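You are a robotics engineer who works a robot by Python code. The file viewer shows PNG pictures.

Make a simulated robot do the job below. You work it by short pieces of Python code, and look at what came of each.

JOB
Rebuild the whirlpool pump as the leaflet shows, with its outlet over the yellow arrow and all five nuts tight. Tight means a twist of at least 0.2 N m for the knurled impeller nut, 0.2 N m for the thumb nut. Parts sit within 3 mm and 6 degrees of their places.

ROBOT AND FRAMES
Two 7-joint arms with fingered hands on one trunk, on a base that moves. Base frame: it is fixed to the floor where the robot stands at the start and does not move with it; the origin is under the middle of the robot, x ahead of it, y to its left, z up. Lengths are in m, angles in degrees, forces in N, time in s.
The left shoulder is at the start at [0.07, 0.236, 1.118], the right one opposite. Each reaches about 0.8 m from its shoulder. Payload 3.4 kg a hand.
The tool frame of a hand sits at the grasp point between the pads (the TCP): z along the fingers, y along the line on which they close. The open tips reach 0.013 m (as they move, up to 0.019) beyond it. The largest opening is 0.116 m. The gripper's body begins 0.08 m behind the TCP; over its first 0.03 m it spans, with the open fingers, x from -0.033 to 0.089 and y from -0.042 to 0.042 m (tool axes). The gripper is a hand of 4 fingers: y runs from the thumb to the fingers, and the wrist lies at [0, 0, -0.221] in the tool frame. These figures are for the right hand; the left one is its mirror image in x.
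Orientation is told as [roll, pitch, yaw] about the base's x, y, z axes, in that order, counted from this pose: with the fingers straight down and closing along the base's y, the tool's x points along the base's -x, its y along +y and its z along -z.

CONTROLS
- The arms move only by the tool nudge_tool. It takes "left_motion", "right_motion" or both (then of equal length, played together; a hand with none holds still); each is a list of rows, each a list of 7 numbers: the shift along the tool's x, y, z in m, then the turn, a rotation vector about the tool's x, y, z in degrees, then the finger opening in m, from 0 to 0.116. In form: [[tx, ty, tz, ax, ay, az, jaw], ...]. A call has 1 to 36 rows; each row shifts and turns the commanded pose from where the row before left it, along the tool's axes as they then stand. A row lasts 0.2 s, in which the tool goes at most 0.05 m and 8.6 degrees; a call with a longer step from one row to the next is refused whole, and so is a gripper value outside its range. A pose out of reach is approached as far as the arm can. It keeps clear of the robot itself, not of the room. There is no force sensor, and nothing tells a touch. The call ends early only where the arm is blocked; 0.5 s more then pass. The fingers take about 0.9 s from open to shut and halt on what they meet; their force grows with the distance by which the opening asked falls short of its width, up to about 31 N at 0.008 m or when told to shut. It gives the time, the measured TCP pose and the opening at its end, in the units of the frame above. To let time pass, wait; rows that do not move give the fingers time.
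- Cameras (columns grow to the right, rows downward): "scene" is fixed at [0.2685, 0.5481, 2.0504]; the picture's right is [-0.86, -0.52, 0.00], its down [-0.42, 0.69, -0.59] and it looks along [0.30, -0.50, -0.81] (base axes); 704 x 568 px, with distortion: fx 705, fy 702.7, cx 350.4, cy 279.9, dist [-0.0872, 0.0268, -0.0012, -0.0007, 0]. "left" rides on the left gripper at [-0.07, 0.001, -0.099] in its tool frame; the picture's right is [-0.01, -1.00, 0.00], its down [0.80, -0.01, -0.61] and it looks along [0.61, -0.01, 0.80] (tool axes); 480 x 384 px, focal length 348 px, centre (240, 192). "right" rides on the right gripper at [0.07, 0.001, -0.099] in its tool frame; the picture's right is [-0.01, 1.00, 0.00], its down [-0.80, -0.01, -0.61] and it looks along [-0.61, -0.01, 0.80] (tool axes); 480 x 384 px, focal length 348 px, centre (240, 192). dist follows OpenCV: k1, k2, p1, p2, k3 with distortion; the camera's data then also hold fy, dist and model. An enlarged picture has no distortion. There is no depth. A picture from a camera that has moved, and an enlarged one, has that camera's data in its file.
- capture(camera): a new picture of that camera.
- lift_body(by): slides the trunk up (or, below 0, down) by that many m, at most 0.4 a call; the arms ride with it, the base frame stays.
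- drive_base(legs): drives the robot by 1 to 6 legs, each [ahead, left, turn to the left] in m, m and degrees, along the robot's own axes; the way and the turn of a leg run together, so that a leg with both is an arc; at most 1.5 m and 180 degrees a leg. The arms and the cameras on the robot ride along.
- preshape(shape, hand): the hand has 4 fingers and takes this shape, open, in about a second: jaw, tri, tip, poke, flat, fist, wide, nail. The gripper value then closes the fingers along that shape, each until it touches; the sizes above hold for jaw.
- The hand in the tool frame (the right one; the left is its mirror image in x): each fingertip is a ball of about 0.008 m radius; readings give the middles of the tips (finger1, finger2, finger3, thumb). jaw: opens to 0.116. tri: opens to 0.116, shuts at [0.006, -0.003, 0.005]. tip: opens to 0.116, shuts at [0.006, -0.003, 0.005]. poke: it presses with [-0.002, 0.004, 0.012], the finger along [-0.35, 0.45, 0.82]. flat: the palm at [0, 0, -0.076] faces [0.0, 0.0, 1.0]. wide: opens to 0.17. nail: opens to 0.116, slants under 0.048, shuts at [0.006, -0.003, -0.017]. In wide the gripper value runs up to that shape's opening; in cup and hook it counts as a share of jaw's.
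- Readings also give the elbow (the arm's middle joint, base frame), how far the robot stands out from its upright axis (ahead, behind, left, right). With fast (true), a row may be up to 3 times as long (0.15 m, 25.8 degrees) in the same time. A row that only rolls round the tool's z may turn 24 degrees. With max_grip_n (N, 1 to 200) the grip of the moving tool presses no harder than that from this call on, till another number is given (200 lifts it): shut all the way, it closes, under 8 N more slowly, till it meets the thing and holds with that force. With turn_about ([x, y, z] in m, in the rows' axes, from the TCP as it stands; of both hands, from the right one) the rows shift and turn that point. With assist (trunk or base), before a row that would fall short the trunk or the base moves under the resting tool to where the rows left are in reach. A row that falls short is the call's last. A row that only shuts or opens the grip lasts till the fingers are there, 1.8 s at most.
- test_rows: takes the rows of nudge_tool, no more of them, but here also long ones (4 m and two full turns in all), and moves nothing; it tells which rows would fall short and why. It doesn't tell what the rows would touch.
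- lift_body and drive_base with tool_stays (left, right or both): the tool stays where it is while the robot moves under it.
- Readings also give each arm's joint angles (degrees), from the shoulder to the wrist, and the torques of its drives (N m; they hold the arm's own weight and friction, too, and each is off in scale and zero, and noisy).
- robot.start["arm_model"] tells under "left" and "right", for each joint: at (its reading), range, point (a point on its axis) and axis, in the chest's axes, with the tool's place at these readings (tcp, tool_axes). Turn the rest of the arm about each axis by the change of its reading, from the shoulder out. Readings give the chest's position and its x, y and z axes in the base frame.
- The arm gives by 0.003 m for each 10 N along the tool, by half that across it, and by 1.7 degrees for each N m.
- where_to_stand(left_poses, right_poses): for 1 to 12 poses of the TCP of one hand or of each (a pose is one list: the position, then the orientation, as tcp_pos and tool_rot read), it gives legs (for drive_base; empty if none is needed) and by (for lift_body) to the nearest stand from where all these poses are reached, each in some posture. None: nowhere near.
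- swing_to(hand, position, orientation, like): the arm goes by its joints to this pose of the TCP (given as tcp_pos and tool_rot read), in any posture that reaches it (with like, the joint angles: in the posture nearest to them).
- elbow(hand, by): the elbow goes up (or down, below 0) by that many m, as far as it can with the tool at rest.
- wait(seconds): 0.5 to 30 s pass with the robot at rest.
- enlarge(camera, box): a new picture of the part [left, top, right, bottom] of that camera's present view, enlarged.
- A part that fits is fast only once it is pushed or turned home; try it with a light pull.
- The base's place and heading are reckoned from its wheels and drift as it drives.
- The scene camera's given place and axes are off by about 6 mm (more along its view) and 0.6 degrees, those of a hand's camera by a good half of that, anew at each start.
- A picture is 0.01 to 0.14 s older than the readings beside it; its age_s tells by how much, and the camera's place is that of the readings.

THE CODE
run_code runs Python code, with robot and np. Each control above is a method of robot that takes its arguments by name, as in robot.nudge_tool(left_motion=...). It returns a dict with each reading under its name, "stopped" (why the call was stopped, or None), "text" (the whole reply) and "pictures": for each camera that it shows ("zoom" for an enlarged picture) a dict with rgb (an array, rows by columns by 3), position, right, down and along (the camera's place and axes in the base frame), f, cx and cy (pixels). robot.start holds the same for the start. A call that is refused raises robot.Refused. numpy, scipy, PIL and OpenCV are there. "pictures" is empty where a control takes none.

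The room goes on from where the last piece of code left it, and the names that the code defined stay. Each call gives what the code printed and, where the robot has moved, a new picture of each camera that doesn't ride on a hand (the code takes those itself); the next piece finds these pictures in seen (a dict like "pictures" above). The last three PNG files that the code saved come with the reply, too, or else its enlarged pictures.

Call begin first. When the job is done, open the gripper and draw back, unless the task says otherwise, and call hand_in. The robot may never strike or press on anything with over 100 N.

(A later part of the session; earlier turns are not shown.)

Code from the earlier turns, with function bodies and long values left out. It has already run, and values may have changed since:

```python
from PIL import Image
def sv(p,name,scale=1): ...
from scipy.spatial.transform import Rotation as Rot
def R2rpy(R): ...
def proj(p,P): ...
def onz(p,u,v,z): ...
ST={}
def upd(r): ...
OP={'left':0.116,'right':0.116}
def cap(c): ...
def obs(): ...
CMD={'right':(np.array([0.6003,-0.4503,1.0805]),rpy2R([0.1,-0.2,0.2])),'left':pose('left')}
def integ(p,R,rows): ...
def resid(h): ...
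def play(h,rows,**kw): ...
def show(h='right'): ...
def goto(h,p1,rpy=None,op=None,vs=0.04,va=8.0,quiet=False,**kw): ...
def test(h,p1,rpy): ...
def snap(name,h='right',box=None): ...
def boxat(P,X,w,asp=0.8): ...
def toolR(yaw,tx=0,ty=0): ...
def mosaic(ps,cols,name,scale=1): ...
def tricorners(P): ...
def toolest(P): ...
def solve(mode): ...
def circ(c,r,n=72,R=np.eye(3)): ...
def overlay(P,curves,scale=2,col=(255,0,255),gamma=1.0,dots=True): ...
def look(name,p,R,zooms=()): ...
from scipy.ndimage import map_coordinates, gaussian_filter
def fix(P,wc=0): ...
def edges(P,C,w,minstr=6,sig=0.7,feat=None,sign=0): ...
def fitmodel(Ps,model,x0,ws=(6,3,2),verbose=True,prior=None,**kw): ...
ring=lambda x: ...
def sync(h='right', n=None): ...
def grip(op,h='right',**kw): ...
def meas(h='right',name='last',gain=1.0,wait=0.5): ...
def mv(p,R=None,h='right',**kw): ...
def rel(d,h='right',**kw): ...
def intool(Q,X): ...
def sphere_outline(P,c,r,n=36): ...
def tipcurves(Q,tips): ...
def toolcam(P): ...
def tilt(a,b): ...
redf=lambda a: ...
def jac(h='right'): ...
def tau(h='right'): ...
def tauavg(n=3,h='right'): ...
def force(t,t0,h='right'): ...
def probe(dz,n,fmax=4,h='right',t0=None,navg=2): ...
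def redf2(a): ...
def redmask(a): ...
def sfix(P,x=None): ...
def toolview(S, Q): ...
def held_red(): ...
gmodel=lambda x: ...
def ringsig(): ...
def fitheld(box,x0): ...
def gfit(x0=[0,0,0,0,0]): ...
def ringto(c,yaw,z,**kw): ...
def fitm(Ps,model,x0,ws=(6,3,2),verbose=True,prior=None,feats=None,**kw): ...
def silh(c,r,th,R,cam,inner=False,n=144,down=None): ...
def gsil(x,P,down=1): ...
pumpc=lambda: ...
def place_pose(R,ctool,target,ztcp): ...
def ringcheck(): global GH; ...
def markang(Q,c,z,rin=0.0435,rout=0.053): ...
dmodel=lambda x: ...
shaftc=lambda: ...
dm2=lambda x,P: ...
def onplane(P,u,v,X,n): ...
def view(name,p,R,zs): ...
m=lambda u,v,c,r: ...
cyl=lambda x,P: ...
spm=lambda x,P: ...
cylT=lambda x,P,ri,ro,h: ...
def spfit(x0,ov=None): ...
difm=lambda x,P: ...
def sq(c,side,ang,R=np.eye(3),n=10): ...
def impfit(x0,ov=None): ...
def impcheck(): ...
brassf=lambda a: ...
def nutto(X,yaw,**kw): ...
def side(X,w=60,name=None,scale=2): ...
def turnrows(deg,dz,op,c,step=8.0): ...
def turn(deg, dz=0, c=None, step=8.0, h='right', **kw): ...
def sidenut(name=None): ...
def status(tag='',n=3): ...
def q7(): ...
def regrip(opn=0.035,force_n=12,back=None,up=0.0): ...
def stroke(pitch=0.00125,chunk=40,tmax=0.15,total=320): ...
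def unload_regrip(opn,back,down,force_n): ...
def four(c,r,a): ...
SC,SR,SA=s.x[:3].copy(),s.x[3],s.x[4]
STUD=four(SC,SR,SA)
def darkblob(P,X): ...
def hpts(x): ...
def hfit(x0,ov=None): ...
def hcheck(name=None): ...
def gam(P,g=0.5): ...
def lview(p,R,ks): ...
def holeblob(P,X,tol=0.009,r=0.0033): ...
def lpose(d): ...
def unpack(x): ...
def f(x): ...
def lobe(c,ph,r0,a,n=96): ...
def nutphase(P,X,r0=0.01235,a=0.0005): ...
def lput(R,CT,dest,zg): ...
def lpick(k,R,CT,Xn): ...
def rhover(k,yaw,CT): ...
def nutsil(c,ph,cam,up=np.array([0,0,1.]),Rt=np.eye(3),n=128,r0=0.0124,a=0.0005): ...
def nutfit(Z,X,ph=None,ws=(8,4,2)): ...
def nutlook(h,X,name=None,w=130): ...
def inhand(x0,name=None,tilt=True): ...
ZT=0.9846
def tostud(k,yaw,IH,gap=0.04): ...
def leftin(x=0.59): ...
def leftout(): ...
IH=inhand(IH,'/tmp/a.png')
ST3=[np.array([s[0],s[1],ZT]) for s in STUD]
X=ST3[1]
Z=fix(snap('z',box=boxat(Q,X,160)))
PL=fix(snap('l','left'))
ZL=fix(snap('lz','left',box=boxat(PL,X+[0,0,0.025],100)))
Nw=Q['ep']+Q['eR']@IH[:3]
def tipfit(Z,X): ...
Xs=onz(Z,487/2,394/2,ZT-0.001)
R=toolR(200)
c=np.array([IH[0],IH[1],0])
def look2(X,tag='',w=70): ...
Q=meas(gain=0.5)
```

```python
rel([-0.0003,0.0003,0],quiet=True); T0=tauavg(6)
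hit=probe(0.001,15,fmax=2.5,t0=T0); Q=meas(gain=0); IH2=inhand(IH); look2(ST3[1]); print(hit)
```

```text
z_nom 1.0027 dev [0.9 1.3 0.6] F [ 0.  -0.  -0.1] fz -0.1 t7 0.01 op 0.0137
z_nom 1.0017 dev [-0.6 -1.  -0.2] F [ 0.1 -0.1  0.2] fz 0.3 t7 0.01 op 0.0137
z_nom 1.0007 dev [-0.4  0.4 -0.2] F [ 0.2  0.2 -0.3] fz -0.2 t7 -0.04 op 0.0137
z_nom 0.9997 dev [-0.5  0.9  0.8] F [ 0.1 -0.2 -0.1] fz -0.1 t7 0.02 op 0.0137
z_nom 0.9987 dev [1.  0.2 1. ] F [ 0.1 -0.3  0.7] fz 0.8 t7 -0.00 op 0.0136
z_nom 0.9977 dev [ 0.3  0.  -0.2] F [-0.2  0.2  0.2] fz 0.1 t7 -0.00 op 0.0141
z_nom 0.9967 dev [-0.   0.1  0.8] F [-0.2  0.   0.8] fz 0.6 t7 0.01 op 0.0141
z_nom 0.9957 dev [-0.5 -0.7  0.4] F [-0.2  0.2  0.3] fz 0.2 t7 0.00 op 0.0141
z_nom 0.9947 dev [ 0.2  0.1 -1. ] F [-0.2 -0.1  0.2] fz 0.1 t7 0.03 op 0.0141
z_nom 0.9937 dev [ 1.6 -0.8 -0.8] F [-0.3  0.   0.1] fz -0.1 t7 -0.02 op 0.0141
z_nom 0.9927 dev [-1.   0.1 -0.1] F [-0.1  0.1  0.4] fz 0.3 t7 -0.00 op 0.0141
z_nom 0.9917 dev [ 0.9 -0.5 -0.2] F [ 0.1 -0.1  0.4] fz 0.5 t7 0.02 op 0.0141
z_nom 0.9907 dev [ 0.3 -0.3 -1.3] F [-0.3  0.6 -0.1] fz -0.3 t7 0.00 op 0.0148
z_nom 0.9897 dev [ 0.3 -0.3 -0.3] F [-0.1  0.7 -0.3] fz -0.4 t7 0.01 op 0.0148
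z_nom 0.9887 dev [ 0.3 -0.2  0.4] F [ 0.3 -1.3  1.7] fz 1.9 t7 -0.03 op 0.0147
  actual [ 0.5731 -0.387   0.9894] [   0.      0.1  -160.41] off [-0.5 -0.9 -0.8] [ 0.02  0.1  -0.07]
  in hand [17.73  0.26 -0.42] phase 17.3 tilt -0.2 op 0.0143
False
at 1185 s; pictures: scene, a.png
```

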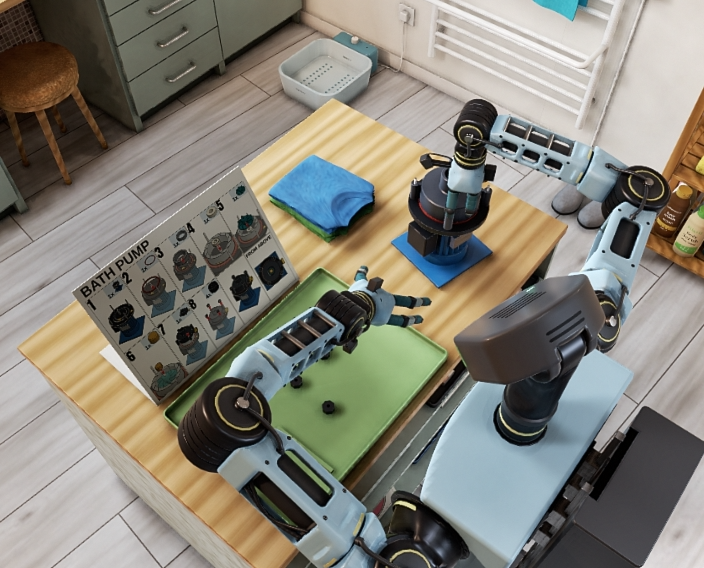

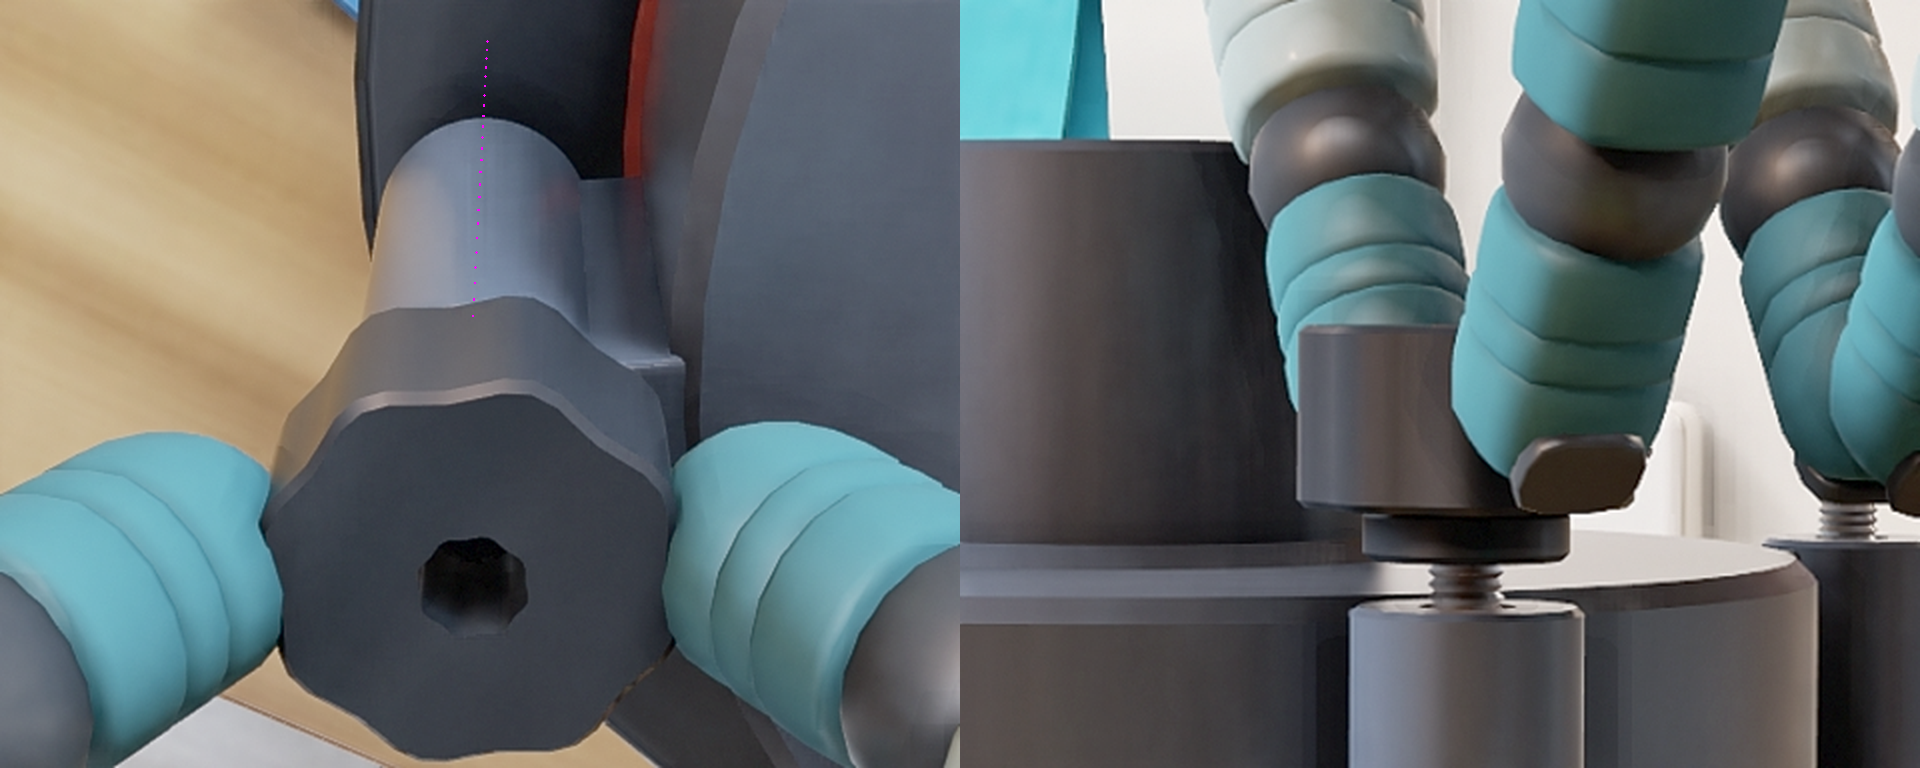

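```python
NT=np.array([0.0177,0.0003,0.0])
probe(0.0007,1,t0=T0)
def gapview(k,w=50):
    PL=fix(snap('l','left')); ZL=snap('lz','left',box=boxat(PL,ST3[k]-[0,0,0.006],w)); return gam(ZL,0.75)[::-1,::-1]
ims=[gapview(1)]
for i in range(4):
    turn(45,0.001*45/360); t7,F=status(45*(i+1),n=2); ims.append(gapview(1))
    if abs(t7)>0.15 or np.abs(F).max()>12: break
ims.append(cap('right')['rgb']); mosaic(ims,3,'/tmp/a.png'); show('right')
```

```text
z_nom 0.9880 dev [-0.   0.5  2.1] F [ 0.5 -2.6  4.6] fz 5.0 t7 -0.04 op 0.0143
45 yaw 155 q7 -54 t7 0.035 tnut 0.038 F [-0.5  0.1  5.1] res [ 0.2 -0.4  0.9] lag 0.2 op 0.0143
90 yaw 110 q7 -8 t7 0.060 tnut 0.048 F [0.2 1.4 2.3] res [0.2 0.1 2. ] lag -0.1 op 0.0145
135 yaw 65 q7 37 t7 0.005 tnut 0.031 F [-0.3  2.9  2.3] res [0.6 1.2 0.9] lag 0.0 op 0.0145
180 yaw 20 q7 80 t7 0.035 tnut 0.052 F [4.  2.5 3.7] res [0.7 1.3 0.7] lag -0.1 op 0.0139
right cmd [ 0.6071 -0.3744  0.9884] [-0.  -0.1 19.8] res [0.7 1.3 0.7] [ 0.1  0.  -0.1] op 0.0139 q [124.0, 78.3, -119.1, 97.3, -83.0, 93.2, 79.7] tau [6.12, -3.05, 3.78, -1.04, -0.34, 0.85, 0.03]
at 1195 s; pictures: scene, a.png
```

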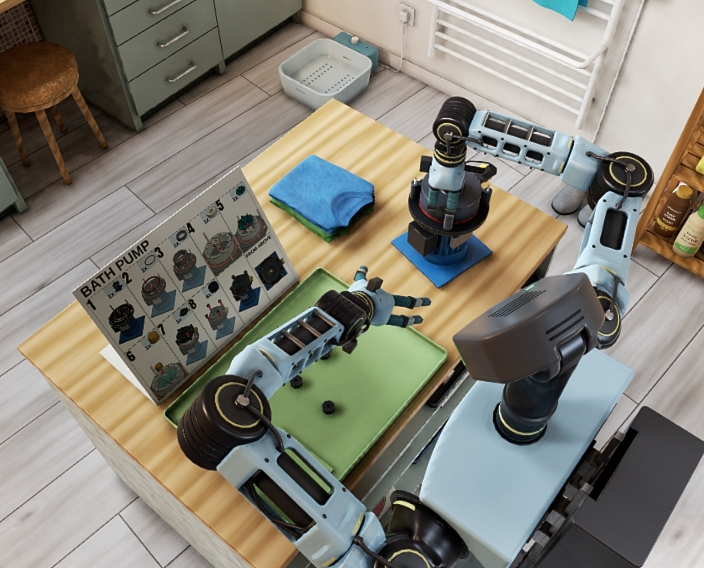

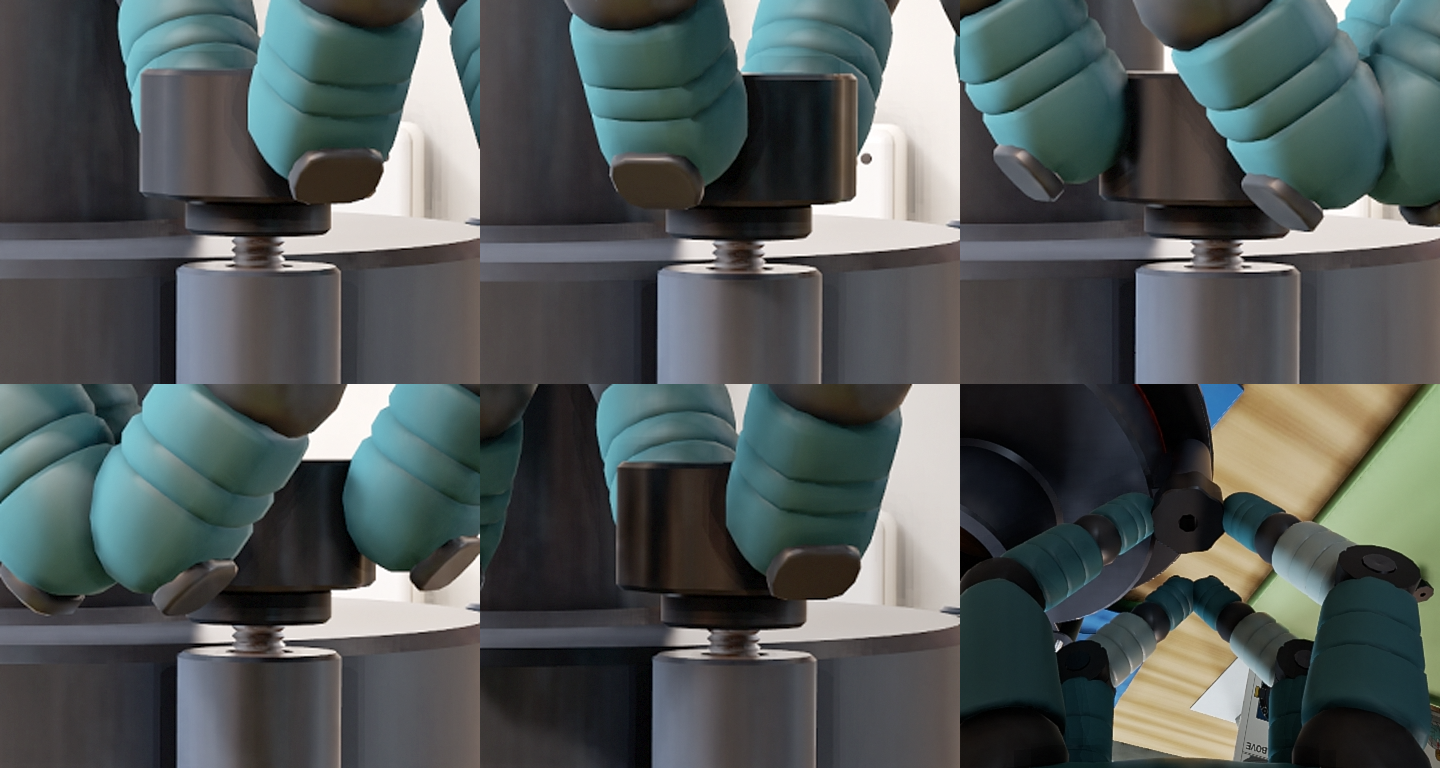

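```python
def back(deg=180,up=0.0,opn=0.033):
    OP['right']=opn; play('right',[[0,0,0,0,0,0,opn]]); turn(-deg,-up,step=8.4)
back(180,0.001)
Q=meas(gain=0.5); IH3=inhand(IH,'/tmp/a.png'); print('model',(intool(Q,np.array([Xs[0],Xs[1],0.9884]))*1e3).round(1)); print(ST['right_elbow'],ST['right_joint angles'])
sv({'rgb':gapview(1,70)},'/tmp/b.png',2)
```

```text
actual [ 0.5736 -0.3875  0.9882] [   0.03    0.1  -160.26] off [-0.2 -1.2 -1. ] [ 0.01  0.05 -0.06]
  in hand [17.99  0.09 -2.2 ] phase 15.0 tilt -0.2 op 0.0341
model [18.4 -0.  -0.2]
[0.2703, -0.3987, 1.1662] [113.4, 86.6, -104.9, 102.8, -86.9, 97.8, -101.6]
at 1202 s; pictures: scene, a.png, b.png
```

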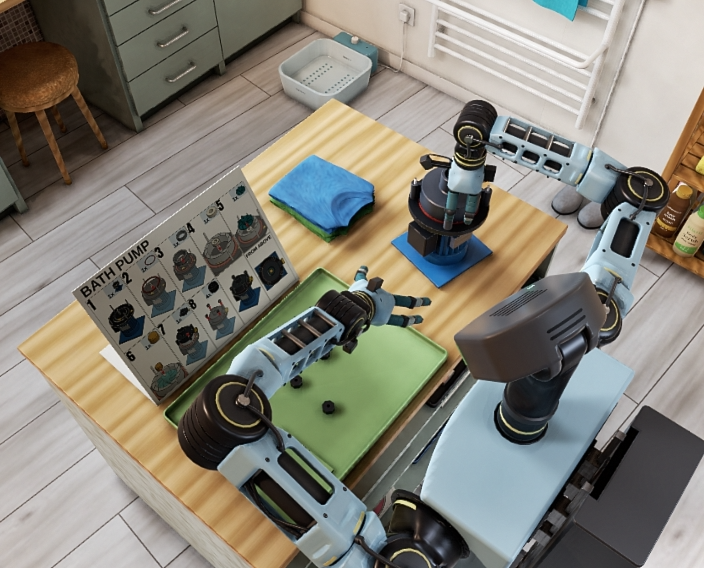

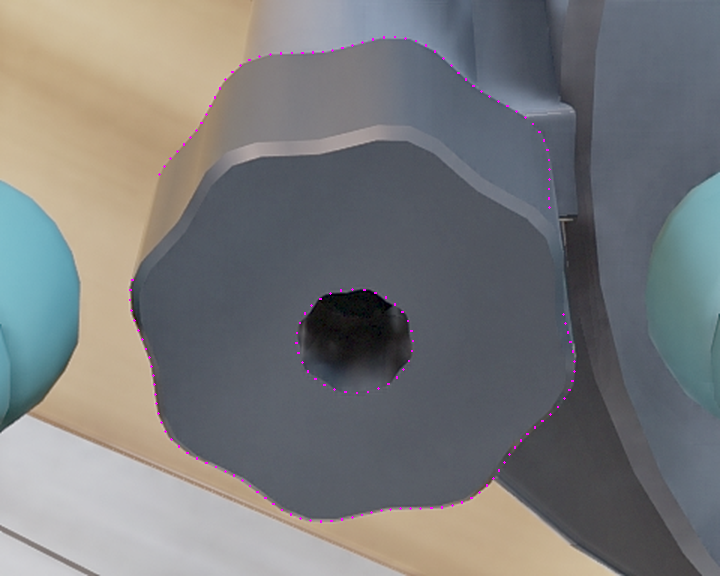

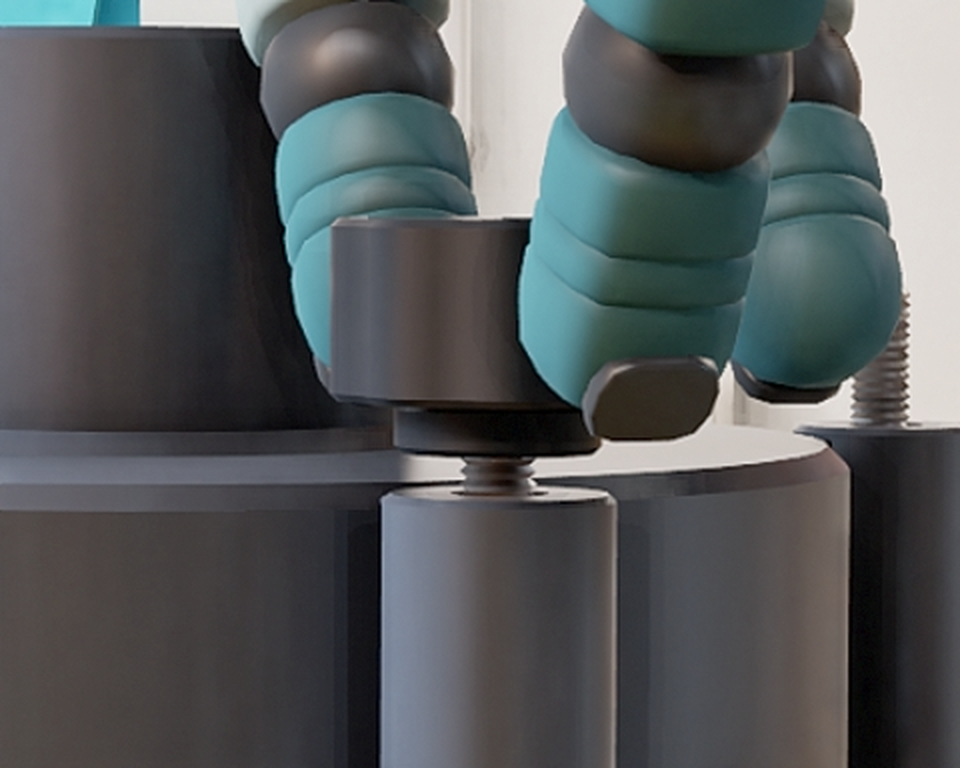

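```python
def recentre(goal,x0,name=None,tol=0.0008,phase=True,n=2):
    for it in range(n):
        x=inhand(x0,name); d=x[:3]-goal; dph=(np.degrees(x[3])-22.5+22.5)%45-22.5
        if np.abs(d).max()>0.005: print('fit far off',d); return None
        if np.abs(d).max()<tol and (not phase or abs(dph)<4): return x
        d=np.where(np.abs(d)>0.0003,d,0)*0.85
        play('right',[[float(d[0]),float(d[1]),float(d[2]),0,0,0,OP['right']]])
        if phase and abs(dph)>=4: turn(dph,0)
        x0=np.r_[goal,np.radians(22.5) if phase else x[3]]
    return x0
def run(deg=180,chunk=45,tmax=0.11,pitch=0.001):
    done=0
    while done<deg-1:
        turn(chunk,pitch*chunk/360); done+=chunk; t7,F=status(done,n=2)
        if abs(t7)>tmax or np.abs(F).max()>12: return done,True
    return done,False
NT=np.array([0.0185,0.0002,0.0]); GOAL=np.array([0.0185,0.0002,-0.0003]); x=IH3; ims=[]
for s in range(4):
    x=recentre(GOAL,x,'/tmp/b.png')
    if x is None: break
    T0=tauavg(3); grip(0.0,max_grip_n=12)
    done,stop=run(180,60); ims.append(gapview(1))
    if stop: break
    back(180); x=np.r_[GOAL,np.radians(19)]
mosaic(ims,2,'/tmp/a.png'); print(ST['right_elbow'],ST['right_joint angles'])
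```

```text
in hand [18.01  0.1  -2.25] phase 15.0 tilt -0.2 op 0.0341
  in hand [18.52  0.31 -0.53] phase 22.1 tilt -0.1 op 0.0341
op 0.0182 tips [[0.0191, 0.0208, 0.0048], [-0.0186, 0.0107, 0.0051], [-0.0187, -0.0092, 0.0046], [0.0181, -0.0214, 0.0049]]
60 yaw 147 q7 -46 t7 0.040 tnut 0.033 F [-0.   0.4  0.6] res [ 1.1  1.2 -1.5] lag 0.1 op 0.0126
120 yaw 87 q7 15 t7 0.070 tnut 0.034 F [ 2.1  2.8 -1.9] res [-0.8  1.9 -0.9] lag 0.0 op 0.0132
180 yaw 27 q7 73 t7 0.010 tnut 0.035 F [ 3.4  3.2 -1.8] res [-0.1 -0.1 -0.5] lag 0.0 op 0.0128
  in hand [17.99  0.26 -0.16] phase 9.4 tilt -0.3 op 0.0313
  in hand [18.56  0.7   0.19] phase 22.2 tilt -0.3 op 0.0313
op 0.0132 tips [[0.0184, 0.0212, 0.0036], [-0.0194, 0.0084, 0.0048], [-0.0188, -0.0075, 0.0054], [0.0181, -0.0188, 0.0052]]
60 yaw 160 q7 -59 t7 0.075 tnut 0.012 F [-1.5  4.2 -1.5] res [-0.2  0.7 -0.6] lag -0.2 op 0.0133
120 yaw 100 q7 2 t7 0.105 tnut 0.049 F [ 2.5  3.3 -3.2] res [0.4 1.3 0. ] lag -0.3 op 0.0132
180 yaw 40 q7 61 t7 0.050 tnut 0.046 F [ 2.9  2.2 -2.1] res [ 1.8  0.1 -0.7] lag -0.1 op 0.0132
  in hand [18.46 -0.28 -0.13] phase 16.5 tilt -0.4 op 0.0325
  in hand [18.25  0.3  -0.09] phase 22.5 tilt -0.2 op 0.0325
op 0.0207 tips [[0.0188, 0.0211, 0.0037], [-0.0187, 0.0125, 0.0044], [-0.0186, -0.0109, 0.0046], [0.0189, -0.0209, 0.0042]]
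60 yaw 166 q7 -66 t7 0.030 tnut 0.009 F [-1.6  1.5 -3. ] res [ 0.3 -0.8 -1.4] lag 0.0 op 0.0146
120 yaw 106 q7 -4 t7 0.020 tnut 0.032 F [-1.2  1.9 -3.5] res [ 1.8 -0.7 -1.1] lag -0.2 op 0.0147
180 yaw 46 q7 55 t7 -0.025 tnut 0.002 F [-0.1  2.  -2.2] res [ 0.6 -1.2  0.3] lag -0.2 op 0.0133
  in hand [18.36 -0.9   1.09] phase 9.1 tilt -0.5 op 0.0331
  in hand [18.61  1.67  1.36] phase 22.0 tilt -0.0 op 0.0327
op 0.0144 tips [[0.0191, 0.0191, 0.0044], [-0.0191, 0.0071, 0.0045], [-0.0193, -0.007, 0.0048], [0.0193, -0.022, 0.0046]]
60 yaw 180 q7 -80 t7 0.075 tnut 0.139 F [ 5.6 -3.5 -8.3] res [ 0.3 -1.4 -0.2] lag -0.2 op 0.0161
120 yaw 120 q7 -17 t7 -0.065 tnut -0.122 F [ 5.3 -3.1 -5.8] res [ 1.2 -0.8  0.4] lag -0.3 op 0.0151
180 yaw 60 q7 42 t7 -0.055 tnut -0.179 F [ 7.3 -0.7 -8.8] res [1.2 0.1 0.9] lag -0.3 op 0.0143
[0.2771, -0.3971, 1.1595] [61.6, 84.0, -52.2, 99.3, -91.7, 99.5, -143.2]
at 1274 s; pictures: scene, b.png, a.png
```

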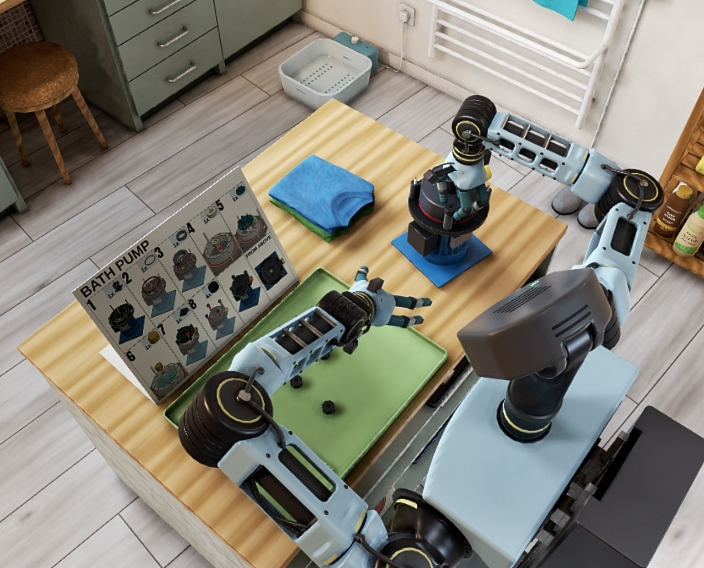

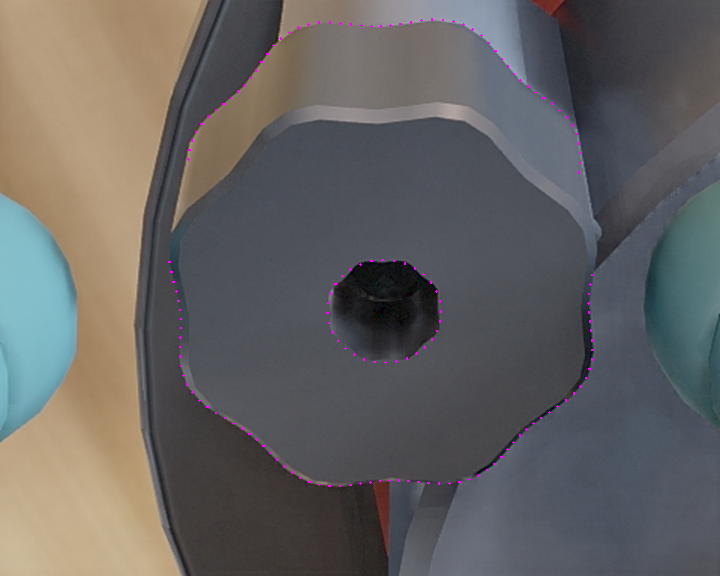

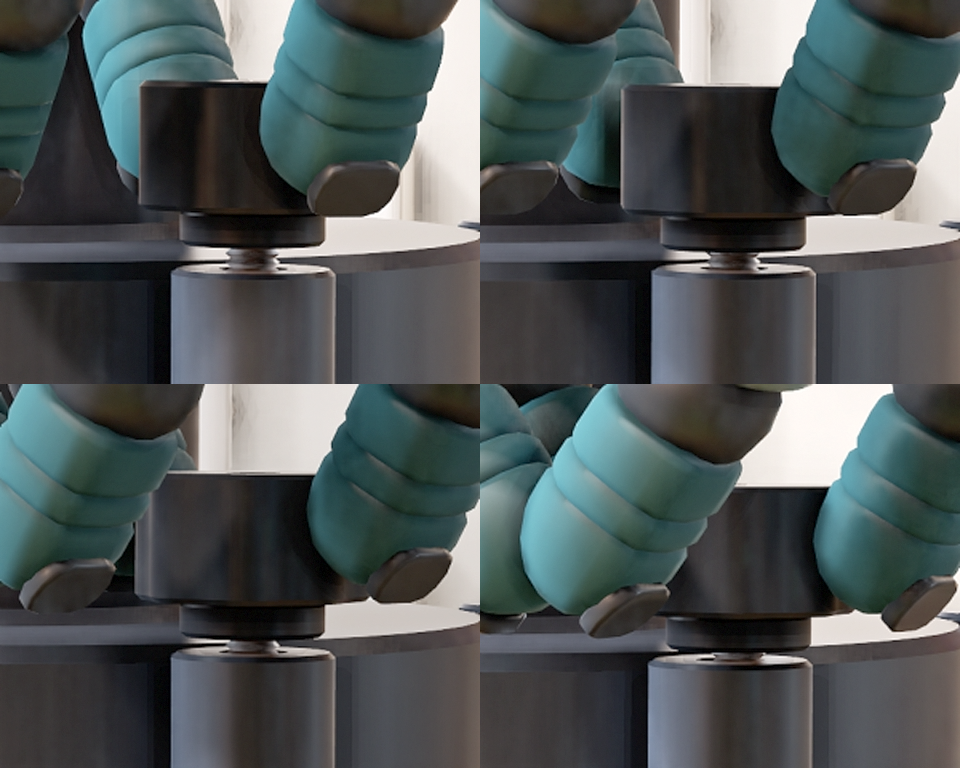

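```python
t1=tauavg(3); show('right'); a=cap('right')['rgb']
turn(45,0); t2=tauavg(3); print('force before minus after',force(t1,t2)[0].round(1)); show('right')
x=inhand(np.r_[GOAL,np.radians(19)],'/tmp/b.png'); mosaic([a,cap('right')['rgb'],gapview(1),side([SC[0],SC[1],0.96],230)['rgb'][::-1,::-1]],2,'/tmp/a.png',1.5)
```

```text
right cmd [ 0.5809 -0.3957  0.9864] [   0.1    0.1 -120.2] res [-1.2  0.2  3.2] [-0.5 -0.4 -0.6] op 0.0336 q [61.5, 84.2, -52.3, 99.7, -91.6, 99.2, -142.9] tau [8.0, 3.5, 6.36, -1.72, -1.68, -2.75, -0.29]
force before minus after [-10.8   4.4   5.4]
right cmd [ 0.5725 -0.3843  0.9864] [   0.     0.1 -165.2] res [ 3.3 -2.   1.1] [ 0.   0.3 -0. ] op 0.035 q [60.0, 85.7, -51.2, 102.8, -90.3, 99.1, -96.6] tau [7.54, 4.39, 5.72, -0.18, -0.01, -0.07, 0.01]
  in hand [19.11  0.36 -1.6 ] phase 14.6 tilt 0.6 op 0.035
at 1278 s; pictures: scene, b.png, a.png
```

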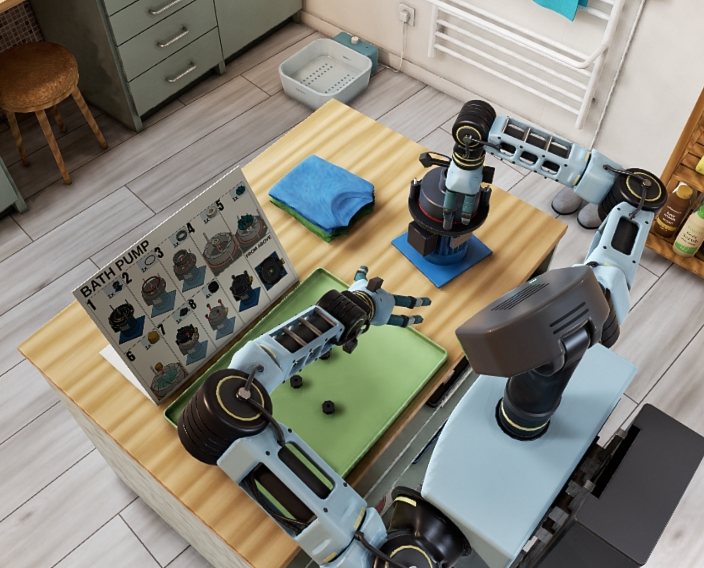

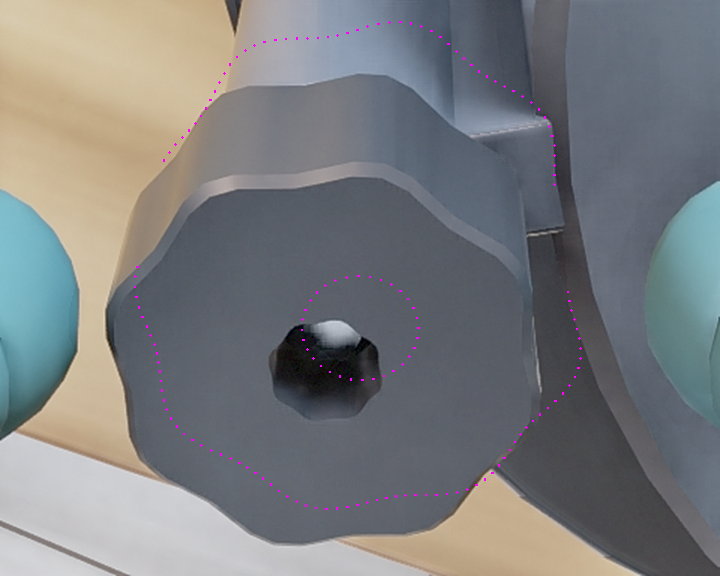

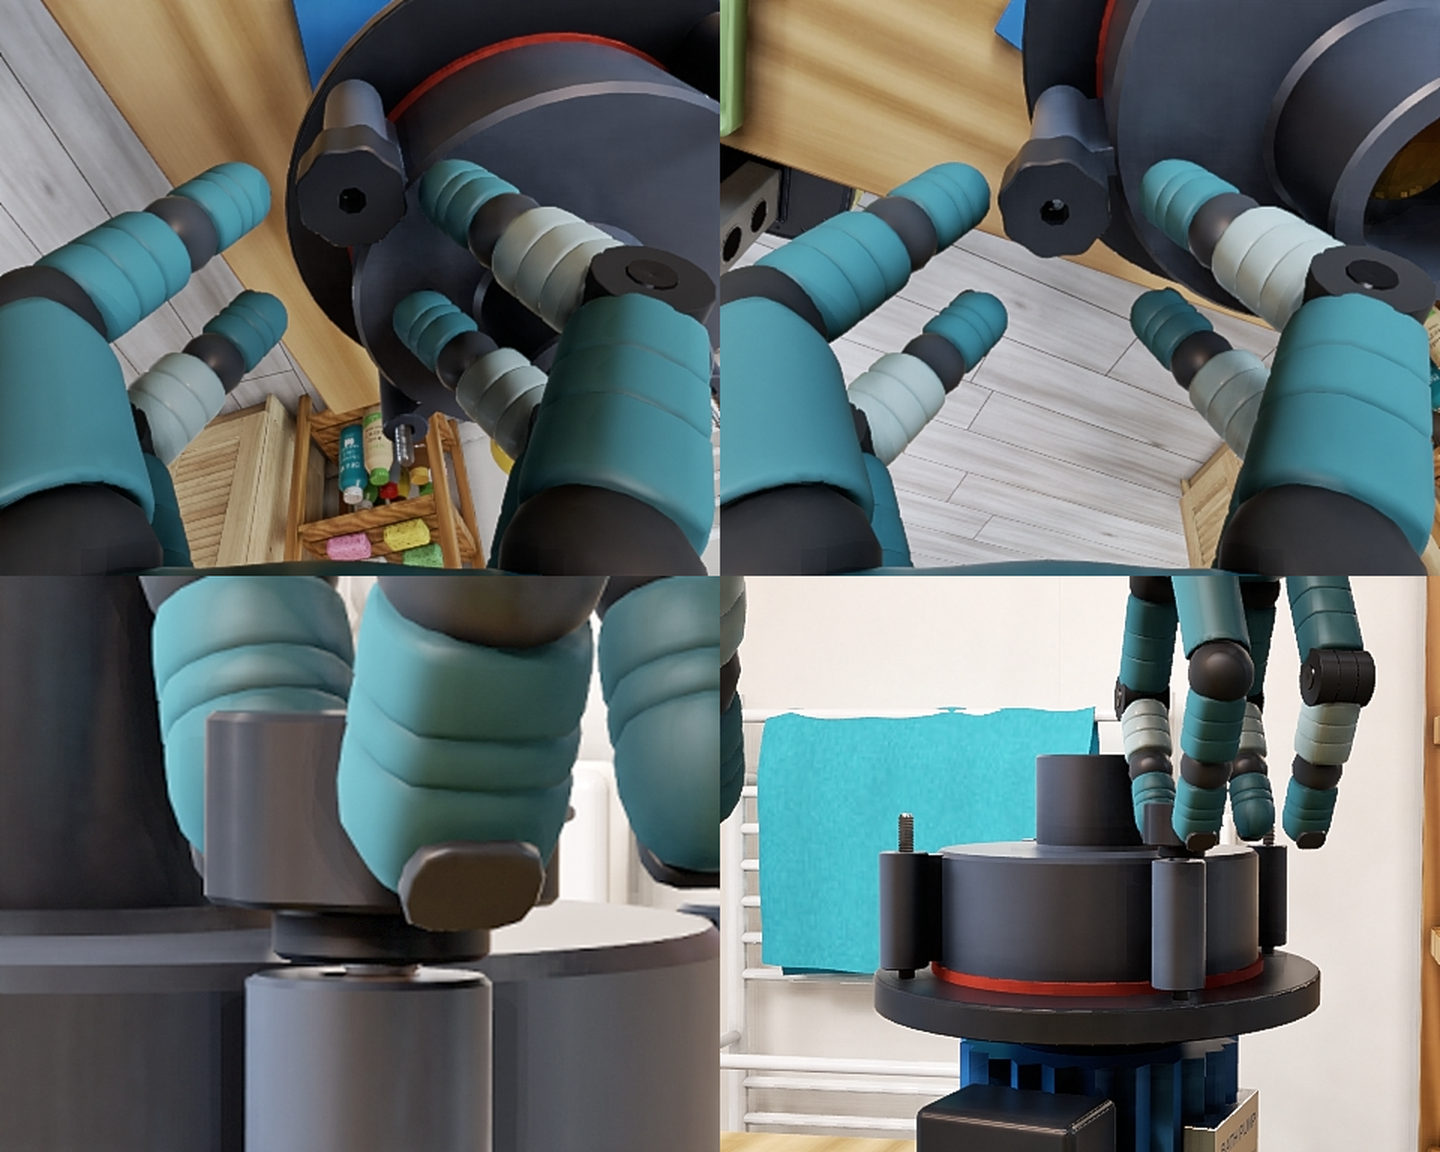

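```python
def nutmdl(x,P):
    Rt=Rot.from_rotvec([0,x[4]*100,0]).as_matrix()
    return [nutsil(x[:3],x[3]*100,P['position'],up=np.array([0,0,-1.]),Rt=Rt),circ(x[:3],0.0033,32,Rt)]
def inhand(x0,name=None,rng=0.004):
    P=toolcam(snap('f')); Z=toolcam(snap('z',box=boxat(P,x0[:3]+[0,0,0.005],140 if x0[0]>0 else 112)))
    g=np.sqrt(Z['rgb'].astype(float)+4); g=gaussian_filter(g,(2,2,0)); gy,gx=np.gradient(g,axis=(0,1)); H,W=g.shape[:2]
    best=[]
    for ph in np.radians(np.arange(0,45,5)):
      for dz in (-0.002,0,0.002):
        x=np.r_[x0[:3]+[0,0,dz],ph/100,0]; uvs=[proj(Z,C) for C in nutmdl(x,Z)]
        nr=[]
        for uv in uvs:
            tg=np.roll(uv,-1,0)-np.roll(uv,1,0); tg/=np.linalg.norm(tg,axis=1)[:,None]+1e-9; nr.append(np.stack([tg[:,1],-tg[:,0]],1))
        uv=np.vstack(uvs); nr=np.vstack(nr); s=Z['f']/np.linalg.norm(x0[:3]-Z['position']); m=int(rng*s)
        du,dv=np.meshgrid(np.arange(-m,m+1,2),np.arange(-m,m+1,2)); du=du.ravel(); dv=dv.ravel()
        iu=np.clip((uv[:,0][None]+du[:,None]).astype(int),0,W-1); iv=np.clip((uv[:,1][None]+dv[:,None]).astype(int),0,H-1)
        e=np.linalg.norm(gx[iv,iu]*nr[None,:,0,None]+gy[iv,iu]*nr[None,:,1,None],axis=2); sc=np.minimum(e,0.45).mean(1); k=np.argmax(sc)
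        uc=proj(Z,x[:3])[0]+[du[k],dv[k]]; best.append((sc[k],np.r_[onz(Z,*uc,x[2]),ph/100,0]))
    sc,x=max(best,key=lambda b:b[0])
    x=fitm([Z],nutmdl,x,ws=(5,3,2),minstr=2.5,verbose=False,prior=lambda x:np.array([x[4]*100/0.05]))
    good=0
    for C in nutmdl(x,Z): uv=proj(Z,C); good+=sum(np.linalg.norm(uv[i]-q)<1.2 for i,q,_ in edges(Z,C,3,minstr=2))
    print('  in hand',(x[:3]*1e3).round(2),'phase %.1f tilt %.1f'%(np.degrees(x[3]*100)%45,np.degrees(x[4]*100)),'good',good,'op',ST['right_opening'])
    if name: sv({'rgb':overlay(Z,nutmdl(x,Z),1.5,gamma=0.55)},name,1)
    global GOOD; GOOD=good
    return np.r_[x[:3],(x[3]*100)%(np.pi/4)]
def yawrel(YC): return (R2rpy(CMD['right'][1])[2]-YC+180)%360-180
def prep(YC,top=92,name='/tmp/b.png',tol=0.0008):
    # hand is open; set it to the highest groove-aligned yaw under YC+top, then centre on the nut
    x=inhand(np.r_[GOAL,0],name)
    if GOOD<55: print('poor fit'); return None
    d=x[:3]-GOAL; dph=(np.degrees(x[3]))%45-22.5
    y=yawrel(YC)-dph
    while y>top: y-=45
    while y+45<=top: y+=45
    d=np.where(np.abs(d)>0.0003,d,0)*0.85
    if np.abs(d).max()>0: play('right',[[float(d[0]),float(d[1]),float(d[2]),0,0,0,OP['right']]])
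    if abs(yawrel(YC)-y)>2: turn(yawrel(YC)-y,0)
    for it in range(3):
        x=inhand(np.r_[GOAL,0],name); d=x[:3]-GOAL
        if GOOD<55: print('poor fit'); return None
        if np.abs(d).max()<tol: return x
        d=np.where(np.abs(d)>0.0003,d,0)*0.8; play('right',[[float(d[0]),float(d[1]),float(d[2]),0,0,0,OP['right']]])
    return x
def run(YC,chunk=45,tmax=0.11,pitch=0.001,low=-92):
    done=0
    while yawrel(YC)>low+3:
        a=min(chunk,yawrel(YC)-low); turn(a,pitch*a/360); done+=a; t7,F=status(round(done),n=2)
        if abs(t7)>tmax or np.abs(F).max()>10: return done,True
    return done,False
def backto(YC,top=88,opn=0.033):
    OP['right']=opn; play('right',[[0,0,0,0,0,0,opn]]); turn(-(top-yawrel(YC)),0,step=8.4)
YC=113
x=prep(YC); print(yawrel(YC))
if x is not None:
    T0=tauavg(3); grip(0.0,max_grip_n=12); done,stop=run(YC,45); sv({'rgb':gapview(1)},'/tmp/a.png',1.5)
```

```text
in hand [16.13 -1.77 -1.14] phase 16.8 tilt -0.1 good 130 op 0.035
  in hand [18.08  0.52  0.15] phase 22.3 tilt -0.0 good 140 op 0.035
87.49423562679783
op 0.02 tips [[0.0197, 0.0216, 0.0051], [-0.0193, 0.009, 0.0055], [-0.0196, -0.0118, 0.0039], [0.0194, -0.0211, 0.0043]]
45 yaw 155 q7 -54 t7 0.010 tnut 0.019 F [-0.7 -0.2 -2.7] res [4. 0. 2.] lag 0.0 op 0.0137
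90 yaw 110 q7 -7 t7 0.015 tnut 0.025 F [-0.5 -0.2 -0.6] res [ 3.  -0.9  1.4] lag -0.3 op 0.0135
135 yaw 65 q7 37 t7 0.005 tnut 0.064 F [-3.   1.1 -1.8] res [ 3.3 -1.4  0.1] lag -0.4 op 0.013
179 yaw 21 q7 79 t7 0.020 tnut 0.040 F [-1.7  0.5 -1.6] res [ 2.1 -2.   1.4] lag -0.5 op 0.013
at 1291 s; pictures: scene, b.png, a.png
```

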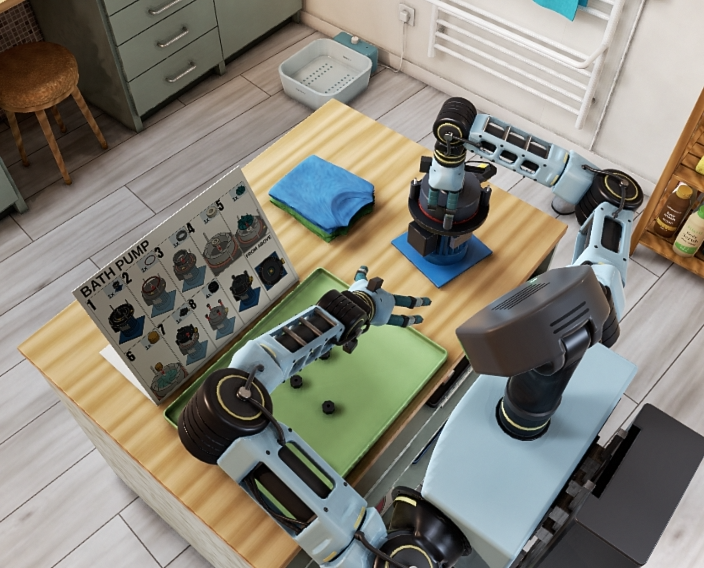

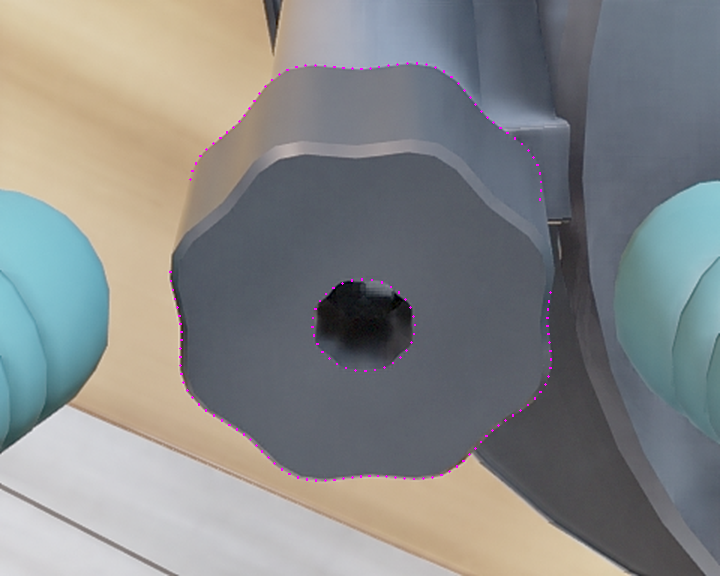

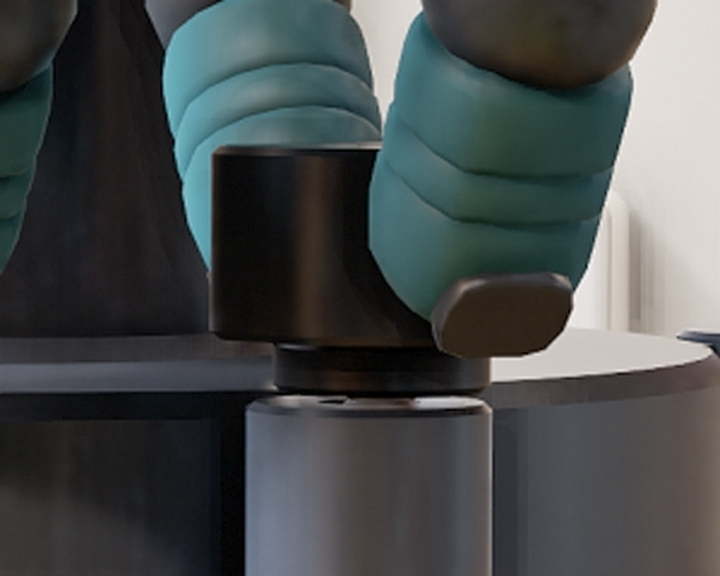

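```python
ims=[]
for s in range(3):
    backto(YC); x=prep(YC)
    if x is None: break
    T0=tauavg(3); grip(0.0,max_grip_n=16); done,stop=run(YC,22.5,tmax=0.10); ims.append(gapview(1))
    if stop: break
mosaic(ims,3,'/tmp/a.png',1.2); print(ST['right_elbow'],ST['right_joint angles'])
```

```text
in hand [17.72 -0.53 -0.3 ] phase 2.6 tilt -0.4 good 133 op 0.0323
  in hand [18.17 -0.29 -0.58] phase 22.8 tilt -0.2 good 143 op 0.0323
op 0.0165 tips [[0.0186, 0.0199, 0.0048], [-0.0188, 0.0094, 0.0047], [-0.0182, -0.0103, 0.0059], [0.0174, -0.0213, 0.0046]]
22 yaw 153 q7 -52 t7 0.025 tnut 0.019 F [-1.6  1.2 -0.6] res [ 3.3 -2.8  1.3] lag -0.2 op 0.0142
45 yaw 131 q7 -28 t7 0.035 tnut 0.027 F [-1.1  1.9 -3.3] res [ 3.  -2.4  0. ] lag -0.2 op 0.0148
68 yaw 108 q7 -6 t7 0.035 tnut 0.065 F [-3.   3.9 -1.4] res [ 3.  -2.4  1.8] lag -0.5 op 0.0147
90 yaw 86 q7 17 t7 0.000 tnut 0.055 F [-2.6  4.7 -4.3] res [ 2.6 -1.4  1.4] lag -0.3 op 0.0146
112 yaw 63 q7 39 t7 0.000 tnut 0.044 F [-0.1  5.2 -4. ] res [ 2.8 -1.7  1.3] lag -0.4 op 0.0146
135 yaw 41 q7 60 t7 -0.020 tnut 0.043 F [ 0.1  4.6 -4.2] res [ 4.2 -1.8 -0.1] lag -0.5 op 0.0145
155 yaw 21 q7 79 t7 -0.065 tnut 0.010 F [ 0.2  4.4 -3.4] res [ 4.8 -1.2 -0. ] lag -0.6 op 0.014
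  in hand [18.18 -0.71  0.05] phase 16.0 tilt 0.0 good 126 op 0.0337
  in hand [17.22 -0.2   0.35] phase 22.7 tilt -0.2 good 138 op 0.0337
  in hand [17.63  0.51 -0.25] phase 22.5 tilt -0.2 good 136 op 0.0337
  in hand [18.9   0.47 -0.4 ] phase 22.5 tilt -0.1 good 141 op 0.0337
op 0.0215 tips [[0.0192, 0.0198, 0.004], [-0.0191, 0.0118, 0.0036], [-0.0194, -0.0135, 0.0043], [0.018, -0.0205, 0.004]]
22 yaw 140 q7 -38 t7 0.015 tnut 0.004 F [-0.5  1.2 -0.8] res [ 4.7 -2.7  1.5] lag -0.1 op 0.0149
45 yaw 118 q7 -15 t7 0.060 tnut 0.014 F [ 1.2  3.  -1.2] res [ 4.8 -2.   1.6] lag -0.1 op 0.0155
68 yaw 95 q7 8 t7 0.080 tnut 0.025 F [ 2.6  4.8 -2.7] res [ 4.3 -2.7  2.6] lag -0.2 op 0.0154
90 yaw 73 q7 30 t7 0.070 tnut 0.052 F [ 2.6  5.1 -2.3] res [ 6.3 -1.7  2.6] lag -0.0 op 0.0154
112 yaw 50 q7 52 t7 0.035 tnut 0.028 F [ 4.3  4.6 -3. ] res [ 6.2 -1.2  1.6] lag -0.4 op 0.0154
135 yaw 28 q7 73 t7 0.015 tnut 0.038 F [ 6.2  4.6 -2.2] res [ 7.  -1.8  1.5] lag -0.3 op 0.0151
142 yaw 21 q7 79 t7 0.060 tnut 0.058 F [ 6.9  2.5 -2.3] res [ 6.9 -3.3  2.6] lag -0.3 op 0.0152
  in hand [18.97  0.02  0.05] phase 0.1 tilt -0.1 good 133 op 0.0341
  in hand [18.56  0.02 -0.43] phase 22.6 tilt -0.3 good 143 op 0.0341
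op 0.0213 tips [[0.0189, 0.0208, 0.0056], [-0.0192, 0.0119, 0.0043], [-0.018, -0.0111, 0.0043], [0.0192, -0.021, 0.0041]]
22 yaw 156 q7 -55 t7 0.030 tnut 0.026 F [-1.4  0.8 -1.4] res [ 5.3 -3.5  2.2] lag -0.2 op 0.0167
45 yaw 133 q7 -31 t7 0.010 tnut 0.008 F [-1.3  1.6 -0.9] res [ 4.  -4.   1.1] lag -0.3 op 0.0164
68 yaw 111 q7 -8 t7 0.055 tnut 0.047 F [-0.5  2.6 -4.3] res [ 4.5 -3.8  1.6] lag -0.5 op 0.0164
90 yaw 88 q7 15 t7 0.085 tnut 0.075 F [ 0.6  3.5 -4.2] res [ 4.9 -3.7  2. ] lag -0.5 op 0.0165
112 yaw 66 q7 36 t7 0.040 tnut 0.042 F [ 1.6  3.7 -4. ] res [ 5.7 -4.   2. ] lag -0.5 op 0.0159
135 yaw 43 q7 58 t7 0.055 tnut 0.097 F [ 1.1  4.2 -2.4] res [ 6.5 -2.8  2.2] lag -0.3 op 0.0157
157 yaw 21 q7 79 t7 0.040 tnut 0.087 F [ 2.6  3.7 -2.6] res [ 4.4 -1.8  2.7] lag -0.4 op 0.0156
[0.3042, -0.3923, 1.1417] [53.9, 76.2, -41.9, 98.2, -96.5, 103.3, 79.1]
at 1358 s; pictures: scene, b.png, a.png
```

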